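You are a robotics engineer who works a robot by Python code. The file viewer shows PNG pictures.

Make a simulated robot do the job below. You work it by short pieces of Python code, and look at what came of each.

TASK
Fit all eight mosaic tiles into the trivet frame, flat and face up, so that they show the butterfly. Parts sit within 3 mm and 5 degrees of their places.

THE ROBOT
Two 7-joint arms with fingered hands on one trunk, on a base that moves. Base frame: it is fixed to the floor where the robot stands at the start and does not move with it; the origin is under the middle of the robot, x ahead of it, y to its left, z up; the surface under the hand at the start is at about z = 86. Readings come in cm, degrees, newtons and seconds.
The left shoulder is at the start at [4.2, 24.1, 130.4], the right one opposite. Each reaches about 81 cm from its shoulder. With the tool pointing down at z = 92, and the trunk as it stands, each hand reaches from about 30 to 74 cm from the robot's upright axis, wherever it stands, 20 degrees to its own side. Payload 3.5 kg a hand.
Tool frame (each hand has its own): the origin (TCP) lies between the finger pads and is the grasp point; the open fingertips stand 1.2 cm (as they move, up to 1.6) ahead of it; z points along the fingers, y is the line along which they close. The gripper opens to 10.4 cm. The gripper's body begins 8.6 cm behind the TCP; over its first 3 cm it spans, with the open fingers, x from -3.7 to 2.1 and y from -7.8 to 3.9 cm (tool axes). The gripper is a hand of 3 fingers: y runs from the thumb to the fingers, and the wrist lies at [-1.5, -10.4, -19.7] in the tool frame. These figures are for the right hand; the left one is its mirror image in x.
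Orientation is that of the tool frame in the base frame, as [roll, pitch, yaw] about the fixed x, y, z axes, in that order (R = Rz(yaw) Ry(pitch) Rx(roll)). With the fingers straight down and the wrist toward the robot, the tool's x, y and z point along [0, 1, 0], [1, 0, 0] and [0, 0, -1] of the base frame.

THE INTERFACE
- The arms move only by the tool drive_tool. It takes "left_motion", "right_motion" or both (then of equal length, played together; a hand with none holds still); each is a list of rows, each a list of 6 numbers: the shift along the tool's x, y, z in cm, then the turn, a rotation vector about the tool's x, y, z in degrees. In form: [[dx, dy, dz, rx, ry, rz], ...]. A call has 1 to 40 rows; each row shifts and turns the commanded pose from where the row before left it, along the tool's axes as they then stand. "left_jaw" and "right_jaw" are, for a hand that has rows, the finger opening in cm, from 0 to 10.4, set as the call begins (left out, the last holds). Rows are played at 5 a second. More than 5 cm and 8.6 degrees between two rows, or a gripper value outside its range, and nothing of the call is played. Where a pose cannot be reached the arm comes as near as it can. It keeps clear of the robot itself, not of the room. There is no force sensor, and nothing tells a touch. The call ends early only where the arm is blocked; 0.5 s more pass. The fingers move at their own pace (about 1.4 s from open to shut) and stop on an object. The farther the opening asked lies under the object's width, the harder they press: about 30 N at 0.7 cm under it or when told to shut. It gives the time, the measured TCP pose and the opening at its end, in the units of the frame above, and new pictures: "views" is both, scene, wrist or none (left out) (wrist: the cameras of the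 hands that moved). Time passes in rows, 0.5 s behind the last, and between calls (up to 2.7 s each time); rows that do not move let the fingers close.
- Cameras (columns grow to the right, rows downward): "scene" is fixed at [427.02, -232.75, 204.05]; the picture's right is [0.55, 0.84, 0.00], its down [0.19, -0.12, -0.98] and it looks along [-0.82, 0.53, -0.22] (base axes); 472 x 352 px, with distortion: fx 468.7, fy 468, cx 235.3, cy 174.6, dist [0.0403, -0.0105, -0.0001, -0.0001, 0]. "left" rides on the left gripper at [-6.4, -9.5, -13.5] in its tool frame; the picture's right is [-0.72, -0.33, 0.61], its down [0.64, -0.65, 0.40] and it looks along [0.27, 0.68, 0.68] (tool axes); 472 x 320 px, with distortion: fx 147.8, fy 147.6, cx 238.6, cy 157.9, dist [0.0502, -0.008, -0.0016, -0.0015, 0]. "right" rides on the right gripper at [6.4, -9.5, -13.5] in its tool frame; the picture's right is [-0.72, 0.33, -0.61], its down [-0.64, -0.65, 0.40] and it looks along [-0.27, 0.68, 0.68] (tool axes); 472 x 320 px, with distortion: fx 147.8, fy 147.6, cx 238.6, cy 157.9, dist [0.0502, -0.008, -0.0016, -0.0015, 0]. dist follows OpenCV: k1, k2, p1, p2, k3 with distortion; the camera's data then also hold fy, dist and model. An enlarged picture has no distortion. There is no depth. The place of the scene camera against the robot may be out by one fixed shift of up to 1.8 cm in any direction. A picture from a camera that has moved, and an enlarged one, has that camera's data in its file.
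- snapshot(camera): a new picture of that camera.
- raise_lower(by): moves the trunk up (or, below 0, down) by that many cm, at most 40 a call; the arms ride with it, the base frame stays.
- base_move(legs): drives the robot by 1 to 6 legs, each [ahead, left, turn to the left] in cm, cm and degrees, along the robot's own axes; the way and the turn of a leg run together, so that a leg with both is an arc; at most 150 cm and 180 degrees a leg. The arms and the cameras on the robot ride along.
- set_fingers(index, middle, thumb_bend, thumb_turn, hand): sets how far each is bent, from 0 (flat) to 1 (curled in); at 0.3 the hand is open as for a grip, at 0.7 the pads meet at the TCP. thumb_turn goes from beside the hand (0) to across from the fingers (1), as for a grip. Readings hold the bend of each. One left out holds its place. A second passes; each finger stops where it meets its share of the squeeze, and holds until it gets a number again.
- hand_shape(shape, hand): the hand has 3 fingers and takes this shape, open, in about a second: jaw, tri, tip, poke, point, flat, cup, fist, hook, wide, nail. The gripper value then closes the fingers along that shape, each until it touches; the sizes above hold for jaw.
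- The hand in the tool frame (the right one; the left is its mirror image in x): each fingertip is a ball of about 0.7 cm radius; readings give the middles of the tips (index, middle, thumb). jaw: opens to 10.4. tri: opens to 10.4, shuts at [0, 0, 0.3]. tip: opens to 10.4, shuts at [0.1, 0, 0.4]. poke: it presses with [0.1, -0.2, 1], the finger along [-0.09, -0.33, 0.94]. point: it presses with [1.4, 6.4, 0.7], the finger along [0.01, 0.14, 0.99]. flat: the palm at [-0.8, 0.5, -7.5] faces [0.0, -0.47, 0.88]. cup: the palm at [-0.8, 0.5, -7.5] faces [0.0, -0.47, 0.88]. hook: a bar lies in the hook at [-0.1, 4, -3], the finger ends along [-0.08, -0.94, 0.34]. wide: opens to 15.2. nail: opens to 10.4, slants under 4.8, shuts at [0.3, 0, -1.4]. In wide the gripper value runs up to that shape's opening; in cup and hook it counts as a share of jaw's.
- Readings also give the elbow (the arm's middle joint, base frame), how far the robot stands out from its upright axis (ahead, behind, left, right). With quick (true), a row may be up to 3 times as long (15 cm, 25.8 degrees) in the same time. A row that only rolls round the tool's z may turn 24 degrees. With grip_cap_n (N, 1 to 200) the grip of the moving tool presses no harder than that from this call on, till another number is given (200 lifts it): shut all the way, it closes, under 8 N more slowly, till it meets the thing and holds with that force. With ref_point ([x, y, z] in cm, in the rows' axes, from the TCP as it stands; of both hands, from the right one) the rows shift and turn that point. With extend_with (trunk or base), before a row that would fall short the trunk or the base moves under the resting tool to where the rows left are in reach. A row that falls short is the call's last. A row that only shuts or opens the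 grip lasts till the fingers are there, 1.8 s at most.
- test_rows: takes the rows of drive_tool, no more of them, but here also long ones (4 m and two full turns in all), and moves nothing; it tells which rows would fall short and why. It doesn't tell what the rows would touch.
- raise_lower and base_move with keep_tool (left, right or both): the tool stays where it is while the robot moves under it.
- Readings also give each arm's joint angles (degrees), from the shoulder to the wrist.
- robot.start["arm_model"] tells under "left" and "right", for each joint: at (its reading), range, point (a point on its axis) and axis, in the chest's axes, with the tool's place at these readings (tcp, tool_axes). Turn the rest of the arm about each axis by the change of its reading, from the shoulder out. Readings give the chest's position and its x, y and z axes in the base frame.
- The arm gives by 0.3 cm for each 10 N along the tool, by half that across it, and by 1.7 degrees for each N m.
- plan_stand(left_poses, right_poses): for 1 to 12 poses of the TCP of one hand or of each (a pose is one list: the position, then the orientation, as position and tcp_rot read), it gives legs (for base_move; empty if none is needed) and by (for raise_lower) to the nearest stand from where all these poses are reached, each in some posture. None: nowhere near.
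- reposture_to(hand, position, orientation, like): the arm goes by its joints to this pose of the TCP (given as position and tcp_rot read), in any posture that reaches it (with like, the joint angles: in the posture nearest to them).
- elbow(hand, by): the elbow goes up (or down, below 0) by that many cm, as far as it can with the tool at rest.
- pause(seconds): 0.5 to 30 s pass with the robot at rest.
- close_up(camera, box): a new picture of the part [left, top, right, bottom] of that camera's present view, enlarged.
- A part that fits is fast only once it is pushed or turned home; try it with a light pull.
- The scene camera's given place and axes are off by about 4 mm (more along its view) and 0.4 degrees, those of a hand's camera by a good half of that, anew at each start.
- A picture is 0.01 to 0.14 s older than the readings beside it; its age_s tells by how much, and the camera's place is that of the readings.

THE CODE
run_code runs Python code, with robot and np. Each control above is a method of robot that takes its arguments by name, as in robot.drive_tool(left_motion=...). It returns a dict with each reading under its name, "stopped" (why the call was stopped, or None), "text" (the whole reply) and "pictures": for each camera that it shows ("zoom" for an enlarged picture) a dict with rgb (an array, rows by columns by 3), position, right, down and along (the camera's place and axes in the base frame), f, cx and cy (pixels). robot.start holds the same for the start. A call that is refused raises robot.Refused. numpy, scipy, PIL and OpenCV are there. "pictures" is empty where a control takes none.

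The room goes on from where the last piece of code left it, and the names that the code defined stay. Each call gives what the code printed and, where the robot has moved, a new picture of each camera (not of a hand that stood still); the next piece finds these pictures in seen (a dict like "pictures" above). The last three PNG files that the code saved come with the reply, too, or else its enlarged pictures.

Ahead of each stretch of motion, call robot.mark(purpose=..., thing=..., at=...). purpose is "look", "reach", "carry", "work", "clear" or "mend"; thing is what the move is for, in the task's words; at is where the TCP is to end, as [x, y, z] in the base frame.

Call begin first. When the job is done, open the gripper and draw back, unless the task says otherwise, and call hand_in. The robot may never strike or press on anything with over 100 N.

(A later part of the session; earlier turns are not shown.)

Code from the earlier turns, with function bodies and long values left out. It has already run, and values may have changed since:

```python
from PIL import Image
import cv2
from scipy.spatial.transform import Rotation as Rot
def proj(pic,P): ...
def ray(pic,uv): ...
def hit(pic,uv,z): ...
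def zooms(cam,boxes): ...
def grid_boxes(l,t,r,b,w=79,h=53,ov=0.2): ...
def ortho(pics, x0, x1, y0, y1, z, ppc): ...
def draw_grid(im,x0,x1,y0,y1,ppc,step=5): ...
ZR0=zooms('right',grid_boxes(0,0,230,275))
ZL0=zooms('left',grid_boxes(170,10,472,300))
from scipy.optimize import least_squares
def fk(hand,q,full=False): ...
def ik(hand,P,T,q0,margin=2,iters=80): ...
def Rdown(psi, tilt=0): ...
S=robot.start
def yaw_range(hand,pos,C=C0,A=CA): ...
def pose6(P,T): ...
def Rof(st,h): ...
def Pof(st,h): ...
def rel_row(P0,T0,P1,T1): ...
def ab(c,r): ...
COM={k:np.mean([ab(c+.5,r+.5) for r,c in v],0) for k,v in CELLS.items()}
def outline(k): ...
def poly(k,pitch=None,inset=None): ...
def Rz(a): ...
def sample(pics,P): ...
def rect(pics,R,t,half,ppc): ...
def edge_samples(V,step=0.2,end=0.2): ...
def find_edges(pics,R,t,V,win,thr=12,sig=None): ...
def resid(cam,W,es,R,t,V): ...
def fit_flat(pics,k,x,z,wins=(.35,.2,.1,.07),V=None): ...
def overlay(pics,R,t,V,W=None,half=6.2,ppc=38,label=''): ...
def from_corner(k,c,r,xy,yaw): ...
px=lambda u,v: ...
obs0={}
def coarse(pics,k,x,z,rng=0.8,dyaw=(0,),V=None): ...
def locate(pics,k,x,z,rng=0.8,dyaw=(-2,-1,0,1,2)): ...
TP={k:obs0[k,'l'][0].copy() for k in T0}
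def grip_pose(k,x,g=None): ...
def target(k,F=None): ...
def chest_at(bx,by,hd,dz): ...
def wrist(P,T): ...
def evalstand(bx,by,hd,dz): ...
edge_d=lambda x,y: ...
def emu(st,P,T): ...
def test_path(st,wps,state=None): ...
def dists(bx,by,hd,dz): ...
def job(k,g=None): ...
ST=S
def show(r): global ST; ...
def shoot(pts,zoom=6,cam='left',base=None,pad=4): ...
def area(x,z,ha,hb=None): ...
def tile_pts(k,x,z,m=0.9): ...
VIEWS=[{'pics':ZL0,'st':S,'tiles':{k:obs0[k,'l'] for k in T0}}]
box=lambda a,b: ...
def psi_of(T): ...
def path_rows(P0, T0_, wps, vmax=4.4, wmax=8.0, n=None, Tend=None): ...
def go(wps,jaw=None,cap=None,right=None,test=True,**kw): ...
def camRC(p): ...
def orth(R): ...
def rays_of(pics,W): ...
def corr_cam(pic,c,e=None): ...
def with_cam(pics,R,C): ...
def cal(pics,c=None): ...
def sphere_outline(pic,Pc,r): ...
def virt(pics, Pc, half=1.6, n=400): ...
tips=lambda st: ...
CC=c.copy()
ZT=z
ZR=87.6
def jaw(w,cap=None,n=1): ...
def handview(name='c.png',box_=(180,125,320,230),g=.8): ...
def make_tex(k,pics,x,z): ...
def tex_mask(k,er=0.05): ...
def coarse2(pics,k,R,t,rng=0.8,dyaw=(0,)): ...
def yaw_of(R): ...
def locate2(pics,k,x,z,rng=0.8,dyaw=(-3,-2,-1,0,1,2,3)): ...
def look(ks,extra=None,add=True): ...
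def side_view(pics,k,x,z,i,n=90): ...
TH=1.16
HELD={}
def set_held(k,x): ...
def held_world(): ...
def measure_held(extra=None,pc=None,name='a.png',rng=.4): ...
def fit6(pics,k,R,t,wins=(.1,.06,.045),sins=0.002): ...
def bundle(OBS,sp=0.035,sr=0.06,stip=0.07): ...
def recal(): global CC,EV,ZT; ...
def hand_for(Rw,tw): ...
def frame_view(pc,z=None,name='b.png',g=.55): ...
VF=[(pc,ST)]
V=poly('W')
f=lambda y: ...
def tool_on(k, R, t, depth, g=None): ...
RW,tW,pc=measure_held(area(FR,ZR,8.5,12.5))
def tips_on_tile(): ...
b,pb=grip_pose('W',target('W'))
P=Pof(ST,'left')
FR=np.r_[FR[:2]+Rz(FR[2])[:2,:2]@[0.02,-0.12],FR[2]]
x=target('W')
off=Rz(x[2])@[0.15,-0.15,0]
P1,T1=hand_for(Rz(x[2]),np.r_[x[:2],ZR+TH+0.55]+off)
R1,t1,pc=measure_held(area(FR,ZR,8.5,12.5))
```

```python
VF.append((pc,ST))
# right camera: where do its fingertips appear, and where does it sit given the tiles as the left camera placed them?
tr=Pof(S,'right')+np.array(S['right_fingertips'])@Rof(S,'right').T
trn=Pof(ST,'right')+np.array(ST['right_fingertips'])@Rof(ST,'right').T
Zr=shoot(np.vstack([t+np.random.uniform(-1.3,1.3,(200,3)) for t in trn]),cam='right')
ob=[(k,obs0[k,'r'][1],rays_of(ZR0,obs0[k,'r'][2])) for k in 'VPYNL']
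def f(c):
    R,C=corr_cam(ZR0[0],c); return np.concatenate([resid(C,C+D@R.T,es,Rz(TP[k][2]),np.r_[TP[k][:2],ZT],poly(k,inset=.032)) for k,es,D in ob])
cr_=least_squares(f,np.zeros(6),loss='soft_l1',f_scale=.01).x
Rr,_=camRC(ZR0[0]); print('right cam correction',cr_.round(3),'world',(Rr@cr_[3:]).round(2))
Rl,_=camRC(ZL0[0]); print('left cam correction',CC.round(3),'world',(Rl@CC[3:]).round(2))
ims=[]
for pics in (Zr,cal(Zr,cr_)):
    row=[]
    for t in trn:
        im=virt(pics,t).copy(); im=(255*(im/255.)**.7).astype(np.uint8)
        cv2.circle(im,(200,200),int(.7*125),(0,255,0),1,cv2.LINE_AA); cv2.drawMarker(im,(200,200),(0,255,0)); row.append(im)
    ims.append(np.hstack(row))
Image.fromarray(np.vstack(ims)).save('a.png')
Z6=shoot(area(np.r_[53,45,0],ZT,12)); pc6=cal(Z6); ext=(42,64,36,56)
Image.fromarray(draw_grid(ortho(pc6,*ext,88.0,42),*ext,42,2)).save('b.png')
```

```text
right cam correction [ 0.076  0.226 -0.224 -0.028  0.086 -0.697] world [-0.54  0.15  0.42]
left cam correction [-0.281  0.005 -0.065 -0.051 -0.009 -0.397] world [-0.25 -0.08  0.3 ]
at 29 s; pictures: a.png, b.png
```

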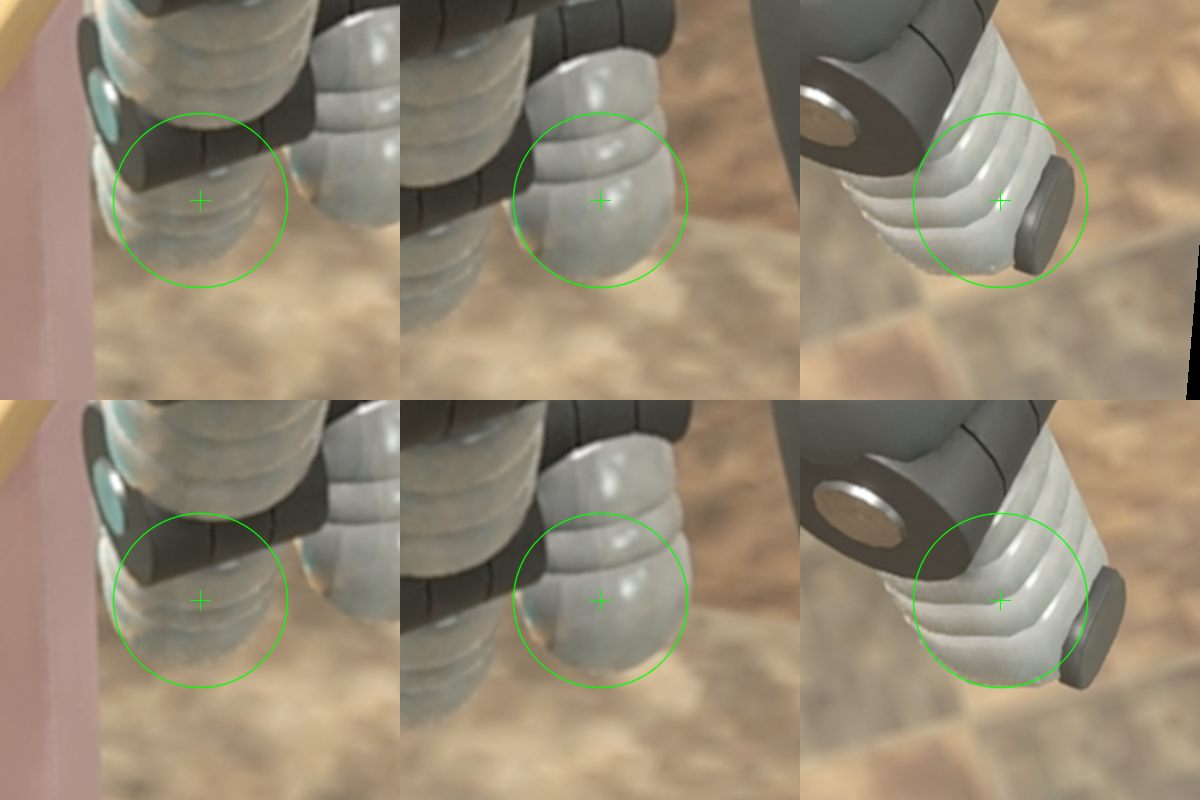

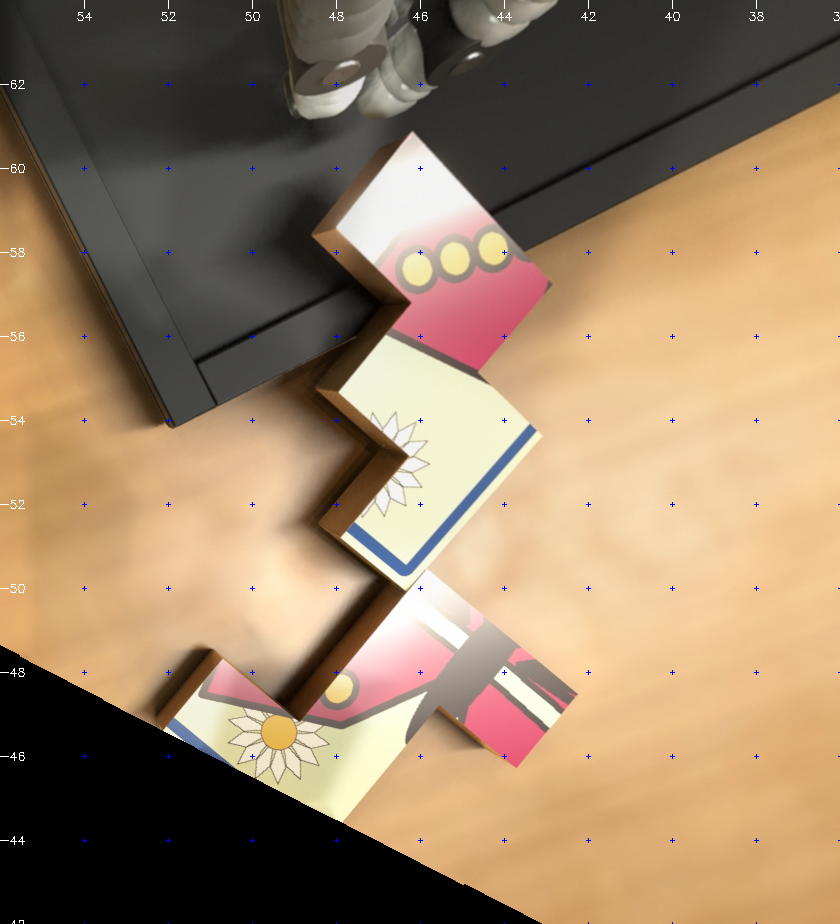

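```python
def pose_from_clicks(k,pc_,cr,x1,y1,ppc,z,guess):
    V=poly(k); M=np.array([np.r_[V[np.argmin(np.linalg.norm(V-(ab(*a)-COM[k])*2.5,axis=1))],0] for a,b in cr])
    Wp=np.array([[x1-b[1]/ppc,y1-b[0]/ppc,z] for a,b in cr]); C=pc_[0]['position']; D=(Wp-C)/np.linalg.norm(Wp-C,axis=1)[:,None]
    r=least_squares(lambda y: np.cross(M@Rot.from_rotvec(y[:3]).as_matrix().T+y[3:]-C,D).ravel(),guess)
    return fit6(pc_,k,Rot.from_rotvec(r.x[:3]).as_matrix(),r.x[3:])
cr=[((3,2),(412,132)),((3,4),(552,285)),((2,2),(337,228)),((2,3),(411,302)),((1,3),(338,392)),((1,4),(408,456)),((0,4),(340,537)),((0,5),(405,590)),((2,5),(542,435))]
RW,tW,es,W,res,sd,ins=pose_from_clicks('W',pc6,cr,64,56,42,88.0,np.r_[0,-0.2,np.radians(48),55,45,88])
print(tW.round(2),yaw_of(RW).round(1),'normal',RW[:,2].round(3),'tilt',np.degrees(np.arccos(RW[2,2])).round(1),res)
toF=lambda P:np.c_[(np.atleast_2d(P)[:,:2]-FR[:2])@Rz(FR[2])[:2,:2],np.atleast_2d(P)[:,2]]
print('bottom corners (frame axes)',toF(tW+np.c_[V,np.full(len(V),-TH)]@RW.T).round(2))
xz,esz,Wz,fz,sc=locate2(pc6,'Z',TP['Z'],ZT); print('Z',xz.round(2),(xz-TP['Z']).round(2),sc)
Rq,tq=fit6(pc6,'Z',Rz(xz[2]),np.r_[xz[:2],ZT])[:2]; print('Z 6dof',tq.round(2),np.degrees(Rq[:2,2]).round(2))
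P1,T1=tool_on('W',RW,tW,-0.2)
for w in (3.8,3.1): print('tips',toF(P1+np.array([[-.6,w,.4],[1.12,w,.4],[0,-w-.1,.3]])@T1.T).round(2))
Image.fromarray(overlay(pc6,RW,tW,poly('W'),W,ppc=45)).save('a.png')
```

```text
[54.92 45.84 88.45] 53.9 normal [-0.253 -0.119  0.96 ] tilt 16.2 0.0032293922588159107
bottom corners (frame axes) [[-10.34   6.54  86.92]
 [-11.4    8.78  86.59]
 [-13.48   7.72  86.  ]
 [-11.4    3.31  86.64]
 [ -9.25   4.42  87.26]
 [ -8.19   2.18  87.58]
 [ -3.96   4.34  88.8 ]
 [ -4.98   6.5   88.48]
 [ -7.13   5.4   87.86]
 [ -8.19   7.64  87.54]]
Z [ 46.75  46.87 -39.65] [ 0.05  0.04 -0.04] 0.52302533
Z 6dof [46.76 46.85 87.22] [ 0.35 -0.21]
tips [[ -7.26   1.24  88.44]
 [ -5.78   2.    88.87]
 [-10.02   8.41  87.68]]
tips [[-7.56  1.87 88.35]
 [-6.07  2.63 88.78]
 [-9.73  7.78 87.78]]
at 29 s; pictures: a.png
```

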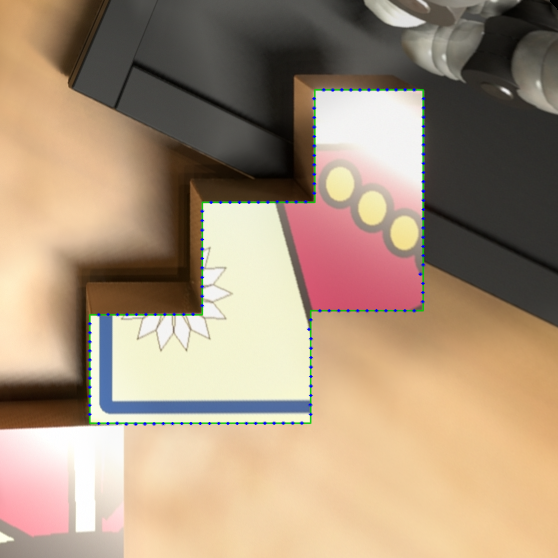

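```python
P1,T1=tool_on('W',RW,tW,2.6); print(P1,psi_of(T1))
robot.mark(purpose='mend',thing='mosaic tile (W-shaped) that slipped onto the rim',at=[float(v) for v in tool_on('W',RW,tW,-.2)[0]])
P=Pof(ST,'left'); ps=psi_of(Rof(ST,'left'))
r=go([(P+[0,0,2.4],ps+3),((57.5,46,92.2),-48),(P1,psi_of(T1))],Tend=T1,jaw=6.2,vmax=2.5,wmax=6)
def rehold(k,R,t): HELD.update(k=k,R=Rof(ST,'left').T@R,t=Rof(ST,'left').T@(t-Pof(ST,'left')))
rehold('W',RW,tW)
RW,tW,pc=measure_held(area(FR,ZR,8.5,12.5)); VF.append((pc,ST)); tips_on_tile()
print(toF(tW+np.c_[V,np.full(len(V),-TH)]@RW.T)[:,2].round(2)); handview()
```

```text
[55.12922124 45.46172201 91.16913999] -38.001837543168826
8 rows t 31.9 stopped None | L [55.08, 45.45, 91.09] [172.1, -14.5, 54.2] w 6.21 tips [[-0.57, 3.83, 0.42], [1.05, 3.83, 0.4], [0.04, -3.91, 0.35]] 
  q [-51.7, 36.4, 30.2, 111.2, 50.3, -24.7, -22.8] elbow [17.74, 57.7, 119.63] base [7.94, 13.2, -30.4]
held W t [54.922 45.827 88.4  ] yaw 53.93 normal deg [-14.14  -7.41] | slip (tool) [-0.018  0.004  0.049] [ 0.65 -0.24 -0.03] | res 0.0029 sd [0.138 0.126 0.075 0.019 0.003 0.019] score 0.73
  tips in tile frame [[-0.08, -4.51, 2.22], [1.54, -4.5, 2.24], [0.49, 3.23, 2.19]]
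[86.88 86.58 85.98 86.56 87.19 87.49 88.73 88.44 87.81 87.51]
at 32 s; pictures: scene, left, a.png, c.png
```

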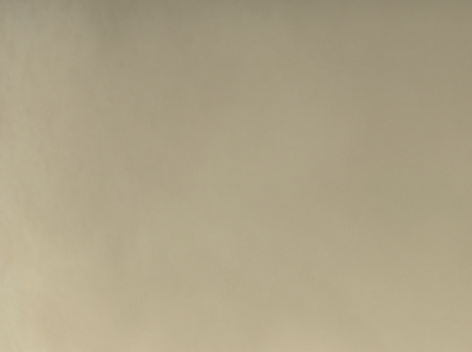

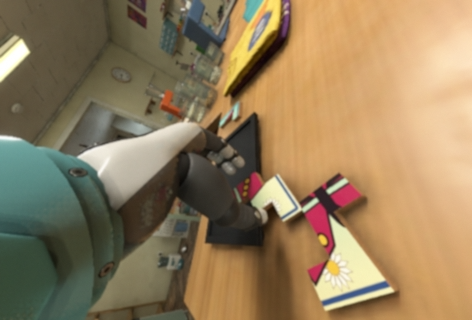

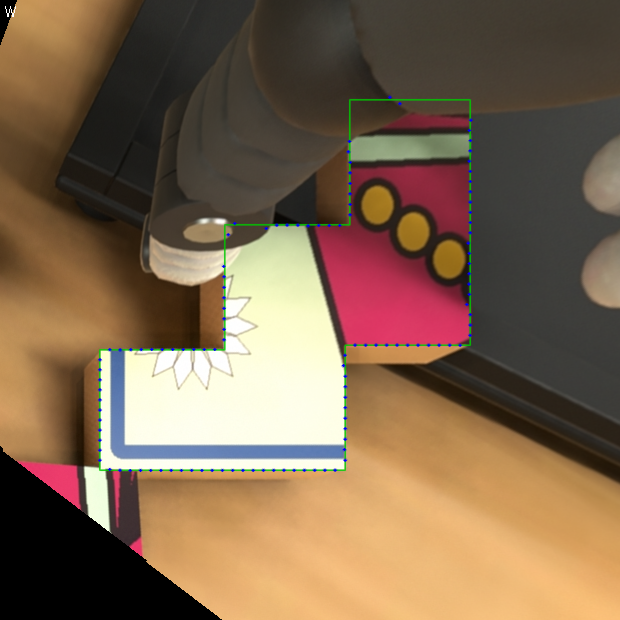

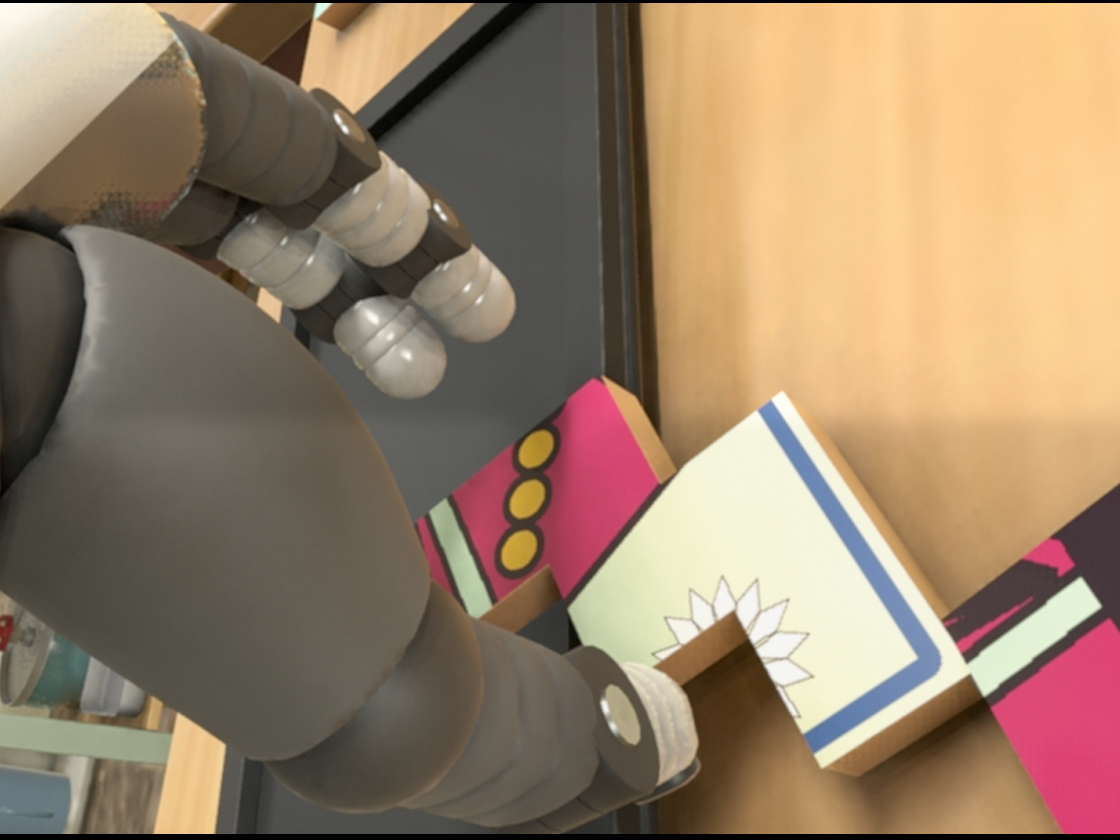

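```python
P1,T1=tool_on('W',RW,tW,-0.22); print(P1.round(2),pose6(P1,T1)[3:])
r=go([(P1,psi_of(T1))],Tend=T1,vmax=1.0)
rehold('W',RW,tW)
R1,t1,pc=measure_held(); tips_on_tile(); handview()
```

```text
[55.85 45.79 88.4 ] [172.9148346615506, -14.580005730959927, 53.92635593026884]
5 rows t 33.3 stopped None | L [55.96, 45.78, 88.44] [172.8, -14.5, 54.0] w 6.21 tips [[-0.57, 3.83, 0.42], [1.05, 3.83, 0.4], [0.04, -3.91, 0.35]] 
  q [-47.9, 38.4, 25.5, 104.9, 51.1, -22.1, -24.2] elbow [19.59, 57.49, 118.3] base [7.94, 13.2, -30.4]
held W t [54.829 45.801 88.549] yaw 53.99 normal deg [-14.27  -7.29] | slip (tool) [-0.036 -0.039 -0.169] [-0.17  0.01  0.06] | res 0.0034 sd [0.127 0.127 0.07  0.018 0.003 0.016] score 0.66
  tips in tile frame [[0.03, -4.72, -0.81], [1.65, -4.71, -0.79], [0.64, 3.02, -0.73]]
at 33 s; pictures: scene, left, a.png, c.png
```

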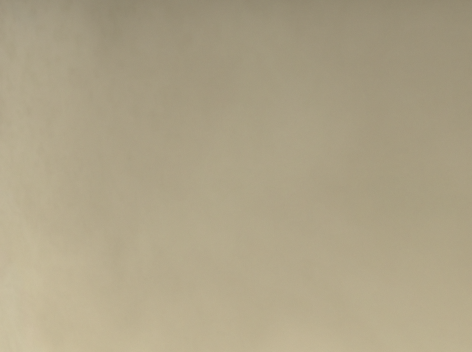

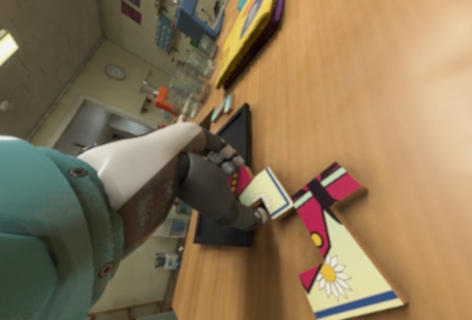

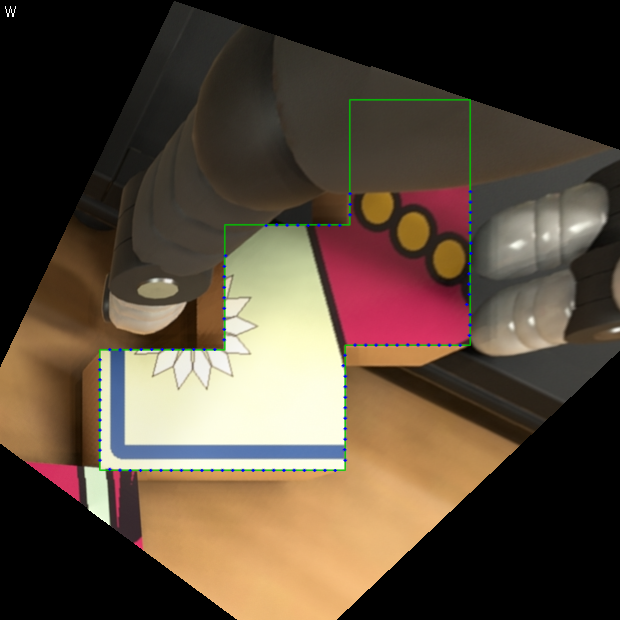

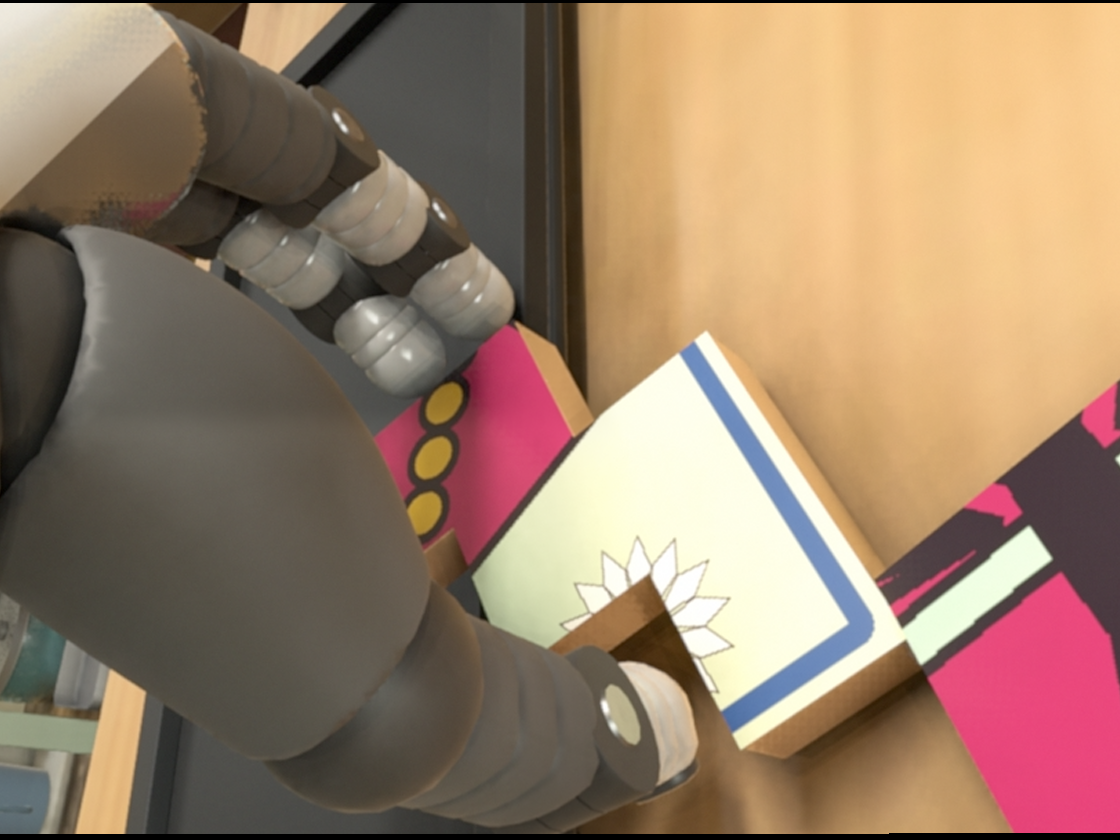

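```python
jaw(0,10); measure_held(); tips_on_tile()
b,pb=grip_pose('W',target('W'))
robot.mark(purpose='carry',thing='mosaic tile (W-shaped, lower left corner)',at=[float(b[0]),float(b[1]),88.2])
R1,t1=held_world()
P1,T1=hand_for(Rz(yaw_of(R1)-6),t1+[0.8,0.4,1.7])
P=Pof(ST,'left')
r=go([(P+[0,0,1.0],psi_of(Rof(ST,'left'))-1),(P1,psi_of(T1))],Tend=T1,vmax=0.7)
R1,t1,pc=measure_held(area(FR,ZR,8.5,12.5)); tips_on_tile(); handview()
```

```text
t 34.6 stopped None | L [56.0, 45.79, 88.75] [172.7, -14.5, 54.1] w 5.03 tips [[-0.58, 3.22, 0.38], [1.09, 2.98, 0.28], [-0.01, -3.4, 0.29]] 
  q [-47.8, 38.4, 25.6, 104.9, 51.2, -21.9, -24.2] elbow [19.59, 57.49, 118.3] base [7.94, 13.2, -30.4]
held W t [54.781 45.705 88.495] yaw 53.64 normal deg [-13.99  -7.17] | slip (tool) [-0.222 -0.05   0.313] [ 0.23  0.29 -0.4 ] | res 0.0036 sd [0.138 0.132 0.07  0.019 0.003 0.016] score 0.49
  tips in tile frame [[0.27, -4.16, -0.44], [1.94, -3.9, -0.33], [0.8, 2.47, -0.36]]
5 rows t 35.9 stopped None | L [56.57, 46.05, 89.78] [179.8, -0.3, 47.8] w 4.41 tips [[-0.53, 2.67, 0.4], [1.1, 2.91, 0.3], [0.02, -3.18, 0.3]] 
  q [-50.1, 55.0, 25.6, 96.2, 89.2, -30.3, -41.0] elbow [26.23, 59.81, 123.42] base [7.94, 13.2, -30.4]
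held W t [55.84  45.993 89.131] yaw 45.89 normal deg [-6.52 -5.43] | slip (tool) [0.286 0.432 0.713] [-0.97 -8.39 -1.55] | res 0.0054 sd [0.39  0.339 0.09  0.019 0.006 0.028] score 0.2
  tips in tile frame [[0.15, -3.18, 0.19], [1.78, -3.36, 0.05], [0.51, 2.69, 0.31]]
at 36 s; pictures: scene, left, a.png, c.png
```

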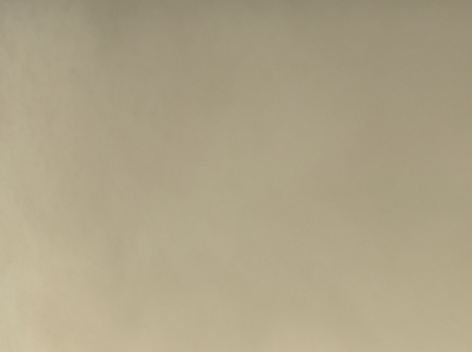

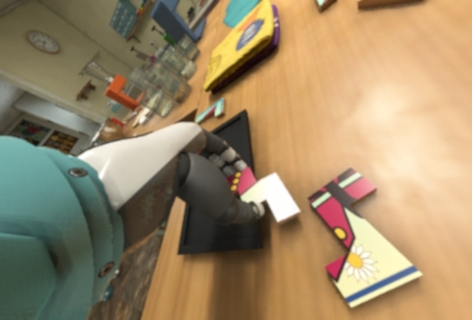

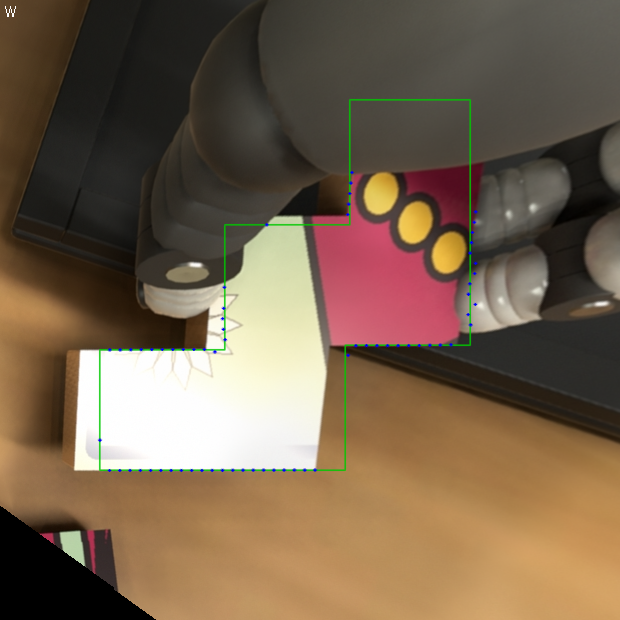

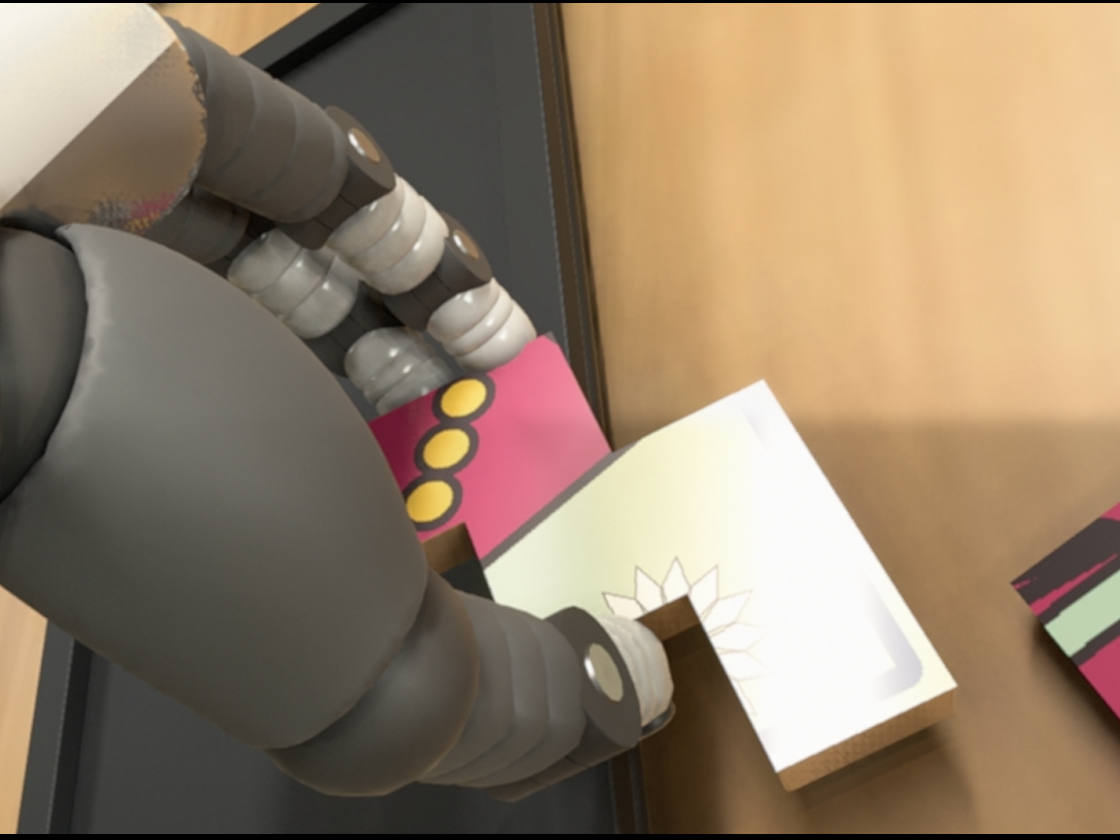

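```python
def clicks_in_overlay(k,pc_,cr,R,t,ppc=50,half=6.2):
    V=poly(k); M=np.array([np.r_[V[np.argmin(np.linalg.norm(V-(ab(*a)-COM[k])*2.5,axis=1))],0] for a,b in cr])
    Wp=np.array([t+R@[half-b[1]/ppc,half-b[0]/ppc,0] for a,b in cr]); C=pc_[0]['position']; D=(Wp-C)/np.linalg.norm(Wp-C,axis=1)[:,None]
    r=least_squares(lambda y: np.cross(M@Rot.from_rotvec(y[:3]).as_matrix().T+y[3:]-C,D).ravel(),np.r_[Rot.from_matrix(R).as_rotvec(),t])
    return fit6(pc_,k,Rot.from_rotvec(r.x[:3]).as_matrix(),r.x[3:])
cr=[((0,4),(80,350)),((0,5),(74,470)),((2,5),(316,470)),((2,4),(330,345)),((3,4),(459,345)),((1,4),(205,350)),((2,3),(348,215))]
R2,t2,es,W,res,sd,ins=clicks_in_overlay('W',pc,cr,R1,t1)
rehold('W',R2,t2); print(t2.round(2),yaw_of(R2).round(1),np.degrees(R2[:2,2]).round(1),res); tips_on_tile()
print(toF(t2+np.c_[V,np.full(len(V),-TH)]@R2.T).round(2))
Image.fromarray(overlay(pc,R2,t2,poly('W'),W,ppc=50)).save('a.png')
print(ST['text'])
def fkw(st):
    p,T=fk('left',st['left_joint angles']); A=np.array(st['chest axes']).T; return np.array(st['chest position'])+A@p
for st in [v['st'] for v in VIEWS]+[v[1] for v in VF]+[ST]: print(st['clock'],(Pof(st,'left')-fkw(st)).round(2),st['chest position'])
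```

```text
[55.47 46.23 89.43] 46.2 [-14.5 -12.8] 0.0033044996859969977
  tips in tile frame [[0.16, -3.6, -0.2], [1.73, -3.78, -0.65], [0.55, 2.26, -0.09]]
[[ -9.47   6.93  88.02]
 [-10.28   9.3   87.96]
 [-12.42   8.55  87.15]
 [-10.83   3.9   87.28]
 [ -8.61   4.68  88.12]
 [ -7.81   2.32  88.18]
 [ -3.44   3.85  89.83]
 [ -4.22   6.13  89.77]
 [ -6.44   5.35  88.93]
 [ -7.25   7.71  88.86]]
clock: 35.9
left_position: [56.57, 46.05, 89.78]
left_tcp_rot: [179.8, -0.3, 47.8]
left_width: 4.41
left_shape: jaw
left_bend: [0.54, 0.54, 0.53, 1.0]
left_fingertips: [[-0.53, 2.67, 0.4], [1.1, 2.91, 0.3], [0.02, -3.18, 0.3]]
left_joint angles: [-50.1, 55.0, 25.6, 96.2, 89.2, -30.3, -41.0]
left_elbow: [26.23, 59.81, 123.42]
right_position: [29.18, -33.92, 113.03]
right_tcp_rot: [-180.0, 0.0, 59.7]
right_width: 10.39
right_shape: jaw
right_bend: [0.3, 0.3, 0.3, 0.97]
right_fingertips: [[0.59, 5.74, 0.31], [-1.05, 5.92, 0.43], [0.04, -5.87, 0.21]]
right_joint angles: [23.4, 48.5, -10.0, 131.1, 41.8, -97.0, 35.6]
right_elbow: [-3.63, -33.68, 117.32]
left joints allow a turn about the tool's z of: [160.0, 0.0]
trunk travel left (down, up): [-45.0, 30.4]
robot x, y, heading: [7.94, 13.2, -30.4]
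stands out: [49.7, 24.0, 61.6, 54.0]
chest position: [9.26, 12.58, 135.56]
chest axes: [[0.8622, -0.505, -0.0393], [0.5054, 0.8629, -0.0001], [0.034, -0.0198, 0.9992]]
0.0 [ 0.09 -0.1  -0.05] [2.22, 0.05, 130.6]
3.2 [ 0.08 -0.01  0.07] [9.06, 12.64, 135.58]
7.3 [-0.09  0.06 -0.01] [9.39, 12.62, 135.45]
11.6 [ 0.05 -0.07 -0.05] [9.24, 12.69, 135.44]
12.8 [ 0.1   0.04 -0.11] [9.23, 12.67, 135.45]
20.9 [ 0.   -0.08 -0.03] [9.33, 12.68, 135.39]
23.1 [-0.16  0.09 -0.09] [9.28, 12.46, 135.63]
26.7 [ 0.15 -0.04 -0.  ] [9.2, 12.72, 135.63]
29.2 [-0.07  0.   -0.03] [9.28, 12.59, 135.31]
31.9 [ 0.02 -0.09 -0.1 ] [9.24, 12.68, 135.53]
35.9 [-0.06  0.06 -0.11] [9.26, 12.58, 135.56]
at 36 s; pictures: a.png
```

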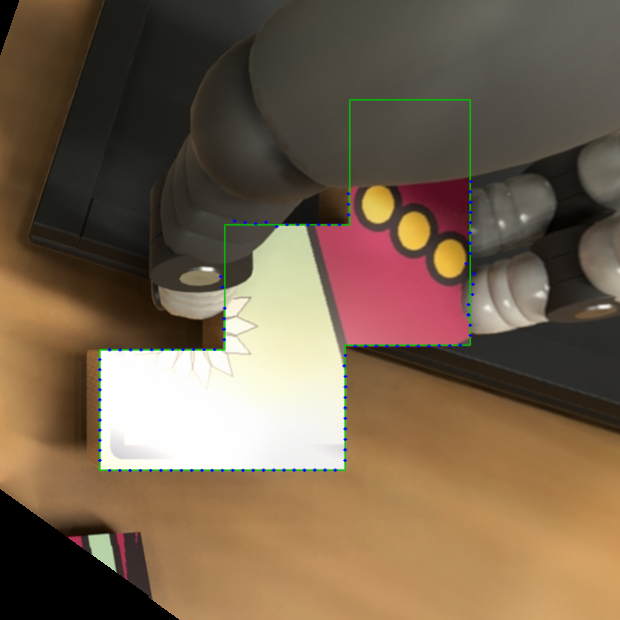

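```python
x=target('W'); off=Rz(x[2])@[0.35,-0.35,0]
P1,T1=hand_for(Rz(x[2]),np.r_[x[:2],ZR+TH+0.45]+off)
P=Pof(ST,'left'); ps=psi_of(Rof(ST,'left')); print(P1,psi_of(T1),ps)
r=go([(P+(P1-P)*.3+[0,0,.9],ps-6),(P1,psi_of(T1))],Tend=T1,vmax=1.7,wmax=5)
R1,t1,pc=measure_held(area(FR,ZR,8.5,12.5)); tips_on_tile(); frame_view(pc); handview()
```

```text
[61.85849514 48.34651058 89.30449222] -61.60268218653109 -42.20104719701944
6 rows t 38.4 stopped None | L [62.03, 48.39, 89.3] [-177.4, 19.6, 29.5] w 4.37 tips [[-0.53, 2.67, 0.4], [1.1, 2.91, 0.3], [0.02, -3.18, 0.3]] 
  q [12.9, 57.5, -6.7, 33.5, 105.3, -79.8, -82.2] elbow [41.02, 51.27, 119.87] base [7.94, 13.2, -30.4]
held W t [60.76  48.934 89.285] yaw 26.88 normal deg [ 0.49 -0.54] | slip (tool) [-0.176 -0.148 -0.002] [ 0.2  -0.14 -0.16] | res 0.0035 sd [0.212 0.175 0.066 0.004 0.008 0.02 ] score 0.67
  tips in tile frame [[0.34, -3.74, -0.25], [1.91, -3.92, -0.71], [0.71, 2.12, -0.16]]
at 38 s; pictures: scene, left, a.png, b.png, c.png
```

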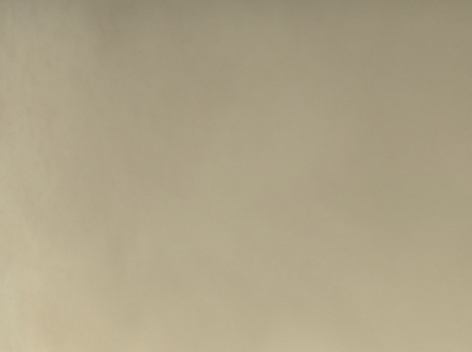

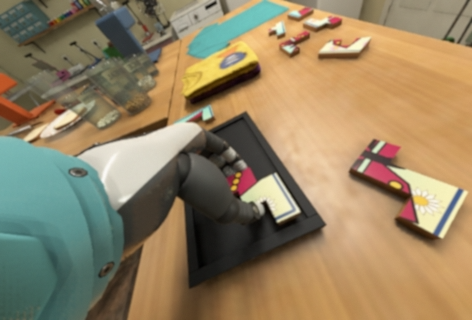

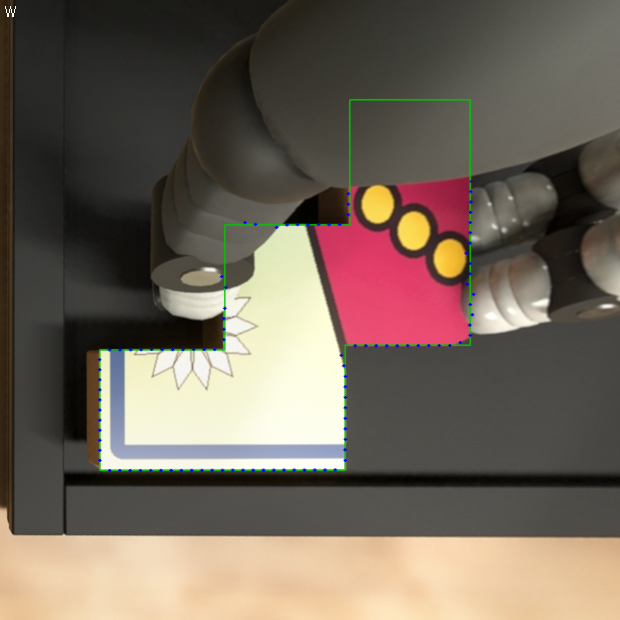

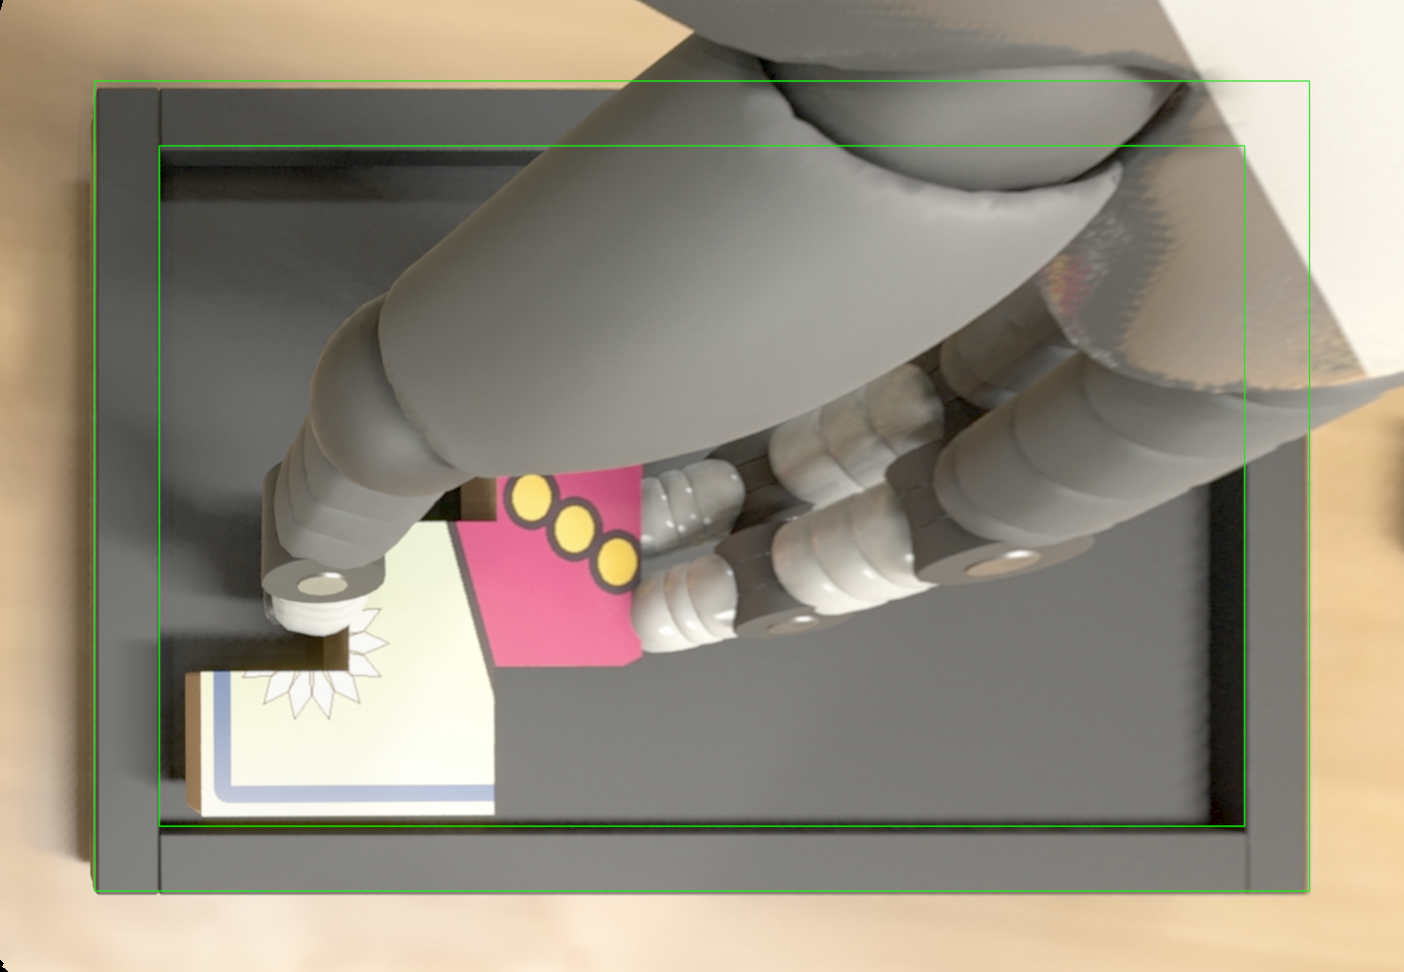

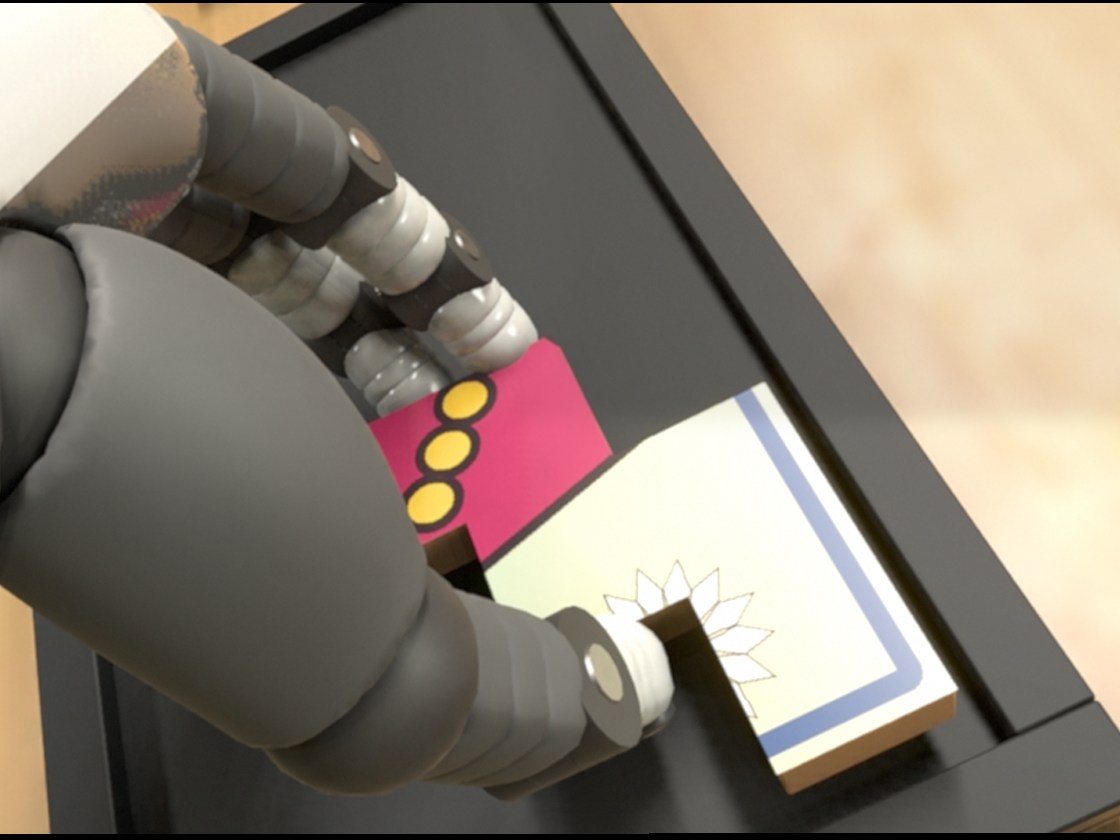

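```python
VF.append((pc,ST))
p0=S['pictures']['left']; Rc0,C0_=camRC(p0); T_=Rof(S,'left'); RM=T_.T@orth(Rc0); PM=T_.T@(C0_-Pof(S,'left')); print(PM,RM.round(3))
for pics,st in [(v['pics'],v['st']) for v in VIEWS]:
    Rc,C=camRC(pics[0]); T=Rof(st,'left'); print((T.T@(C-Pof(st,'left'))).round(3),Rot.from_matrix(RM.T@T.T@orth(Rc)).as_rotvec(degrees=True).round(2))
for pics,st in VF:
    Rc,C=camRC(pics[0]); T=Rof(st,'left'); print((T.T@(C-Pof(st,'left'))).round(3),Rot.from_matrix(RM.T@T.T@orth(Rc)).as_rotvec(degrees=True).round(2), toF(C).round(1))
def strips(pc,z,F=None):
    F=FR if F is None else F; R=Rz(F[2]); out=[]
    for a,b in ((-6.8,10.5),(6.8,10.5),(-6.8,-10.5),(6.8,-10.5)):
        t=np.r_[F[:2],z]+R@[a,b,0]; im=rect(pc,R,t,1.5,120); im=(255*(np.clip(im/160.,0,1))**.7).astype(np.uint8)
        for aa,bb in ((6.3,10.05),(7.5,11.25)):
            cv2.drawMarker(im,(int((1.5-(np.sign(b)*bb-b))*120),int((1.5-(np.sign(a)*aa-a))*120)),(0,255,0),cv2.MARKER_CROSS,14)
        out.append(im)
    return np.hstack(out)
Image.fromarray(np.vstack([strips(VF[i][0],87.65) for i in (-1,3,2)])).save('a.png')
```

```text
[ -6.38291193  -9.54253938 -13.57452679] [[-0.72   0.64   0.268]
 [-0.326 -0.653  0.683]
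 [ 0.612  0.405  0.679]]
[ -6.383  -9.543 -13.575] [ 0.  0. -0.]
[ -6.323  -9.461 -13.438] [ 0.23 -0.02 -0.02]
[ -6.336  -9.386 -13.64 ] [-0.1   0.05  0.01]
[ -6.369  -9.432 -13.592] [ 0.05 -0.03  0.07]
[ -6.407  -9.555 -13.684] [-0.02  0.01 -0.07]
[ -6.511  -9.751 -13.683] [-0.24 -0.14 -0.1 ] [[ -8.4  14.6 103.7]]
[ -6.378  -9.459 -13.995] [-0.42 -0.06 -0.13] [[-22.5   0.6 104.9]]
[ -6.462  -9.662 -13.815] [-0.19 -0.01  0.01] [[-23.4   5.9 104.3]]
[ -6.412  -9.652 -13.846] [-0.26  0.01 -0.06] [[ -7.9  14.1 103.7]]
[ -6.457  -9.681 -13.707] [-0.29 -0.16  0.04] [[-22.8  10.8 101.3]]
[ -6.542  -9.774 -13.814] [-0.3  -0.1  -0.04] [[ -3.6  13.5 104.9]]
at 38 s; pictures: a.png
```

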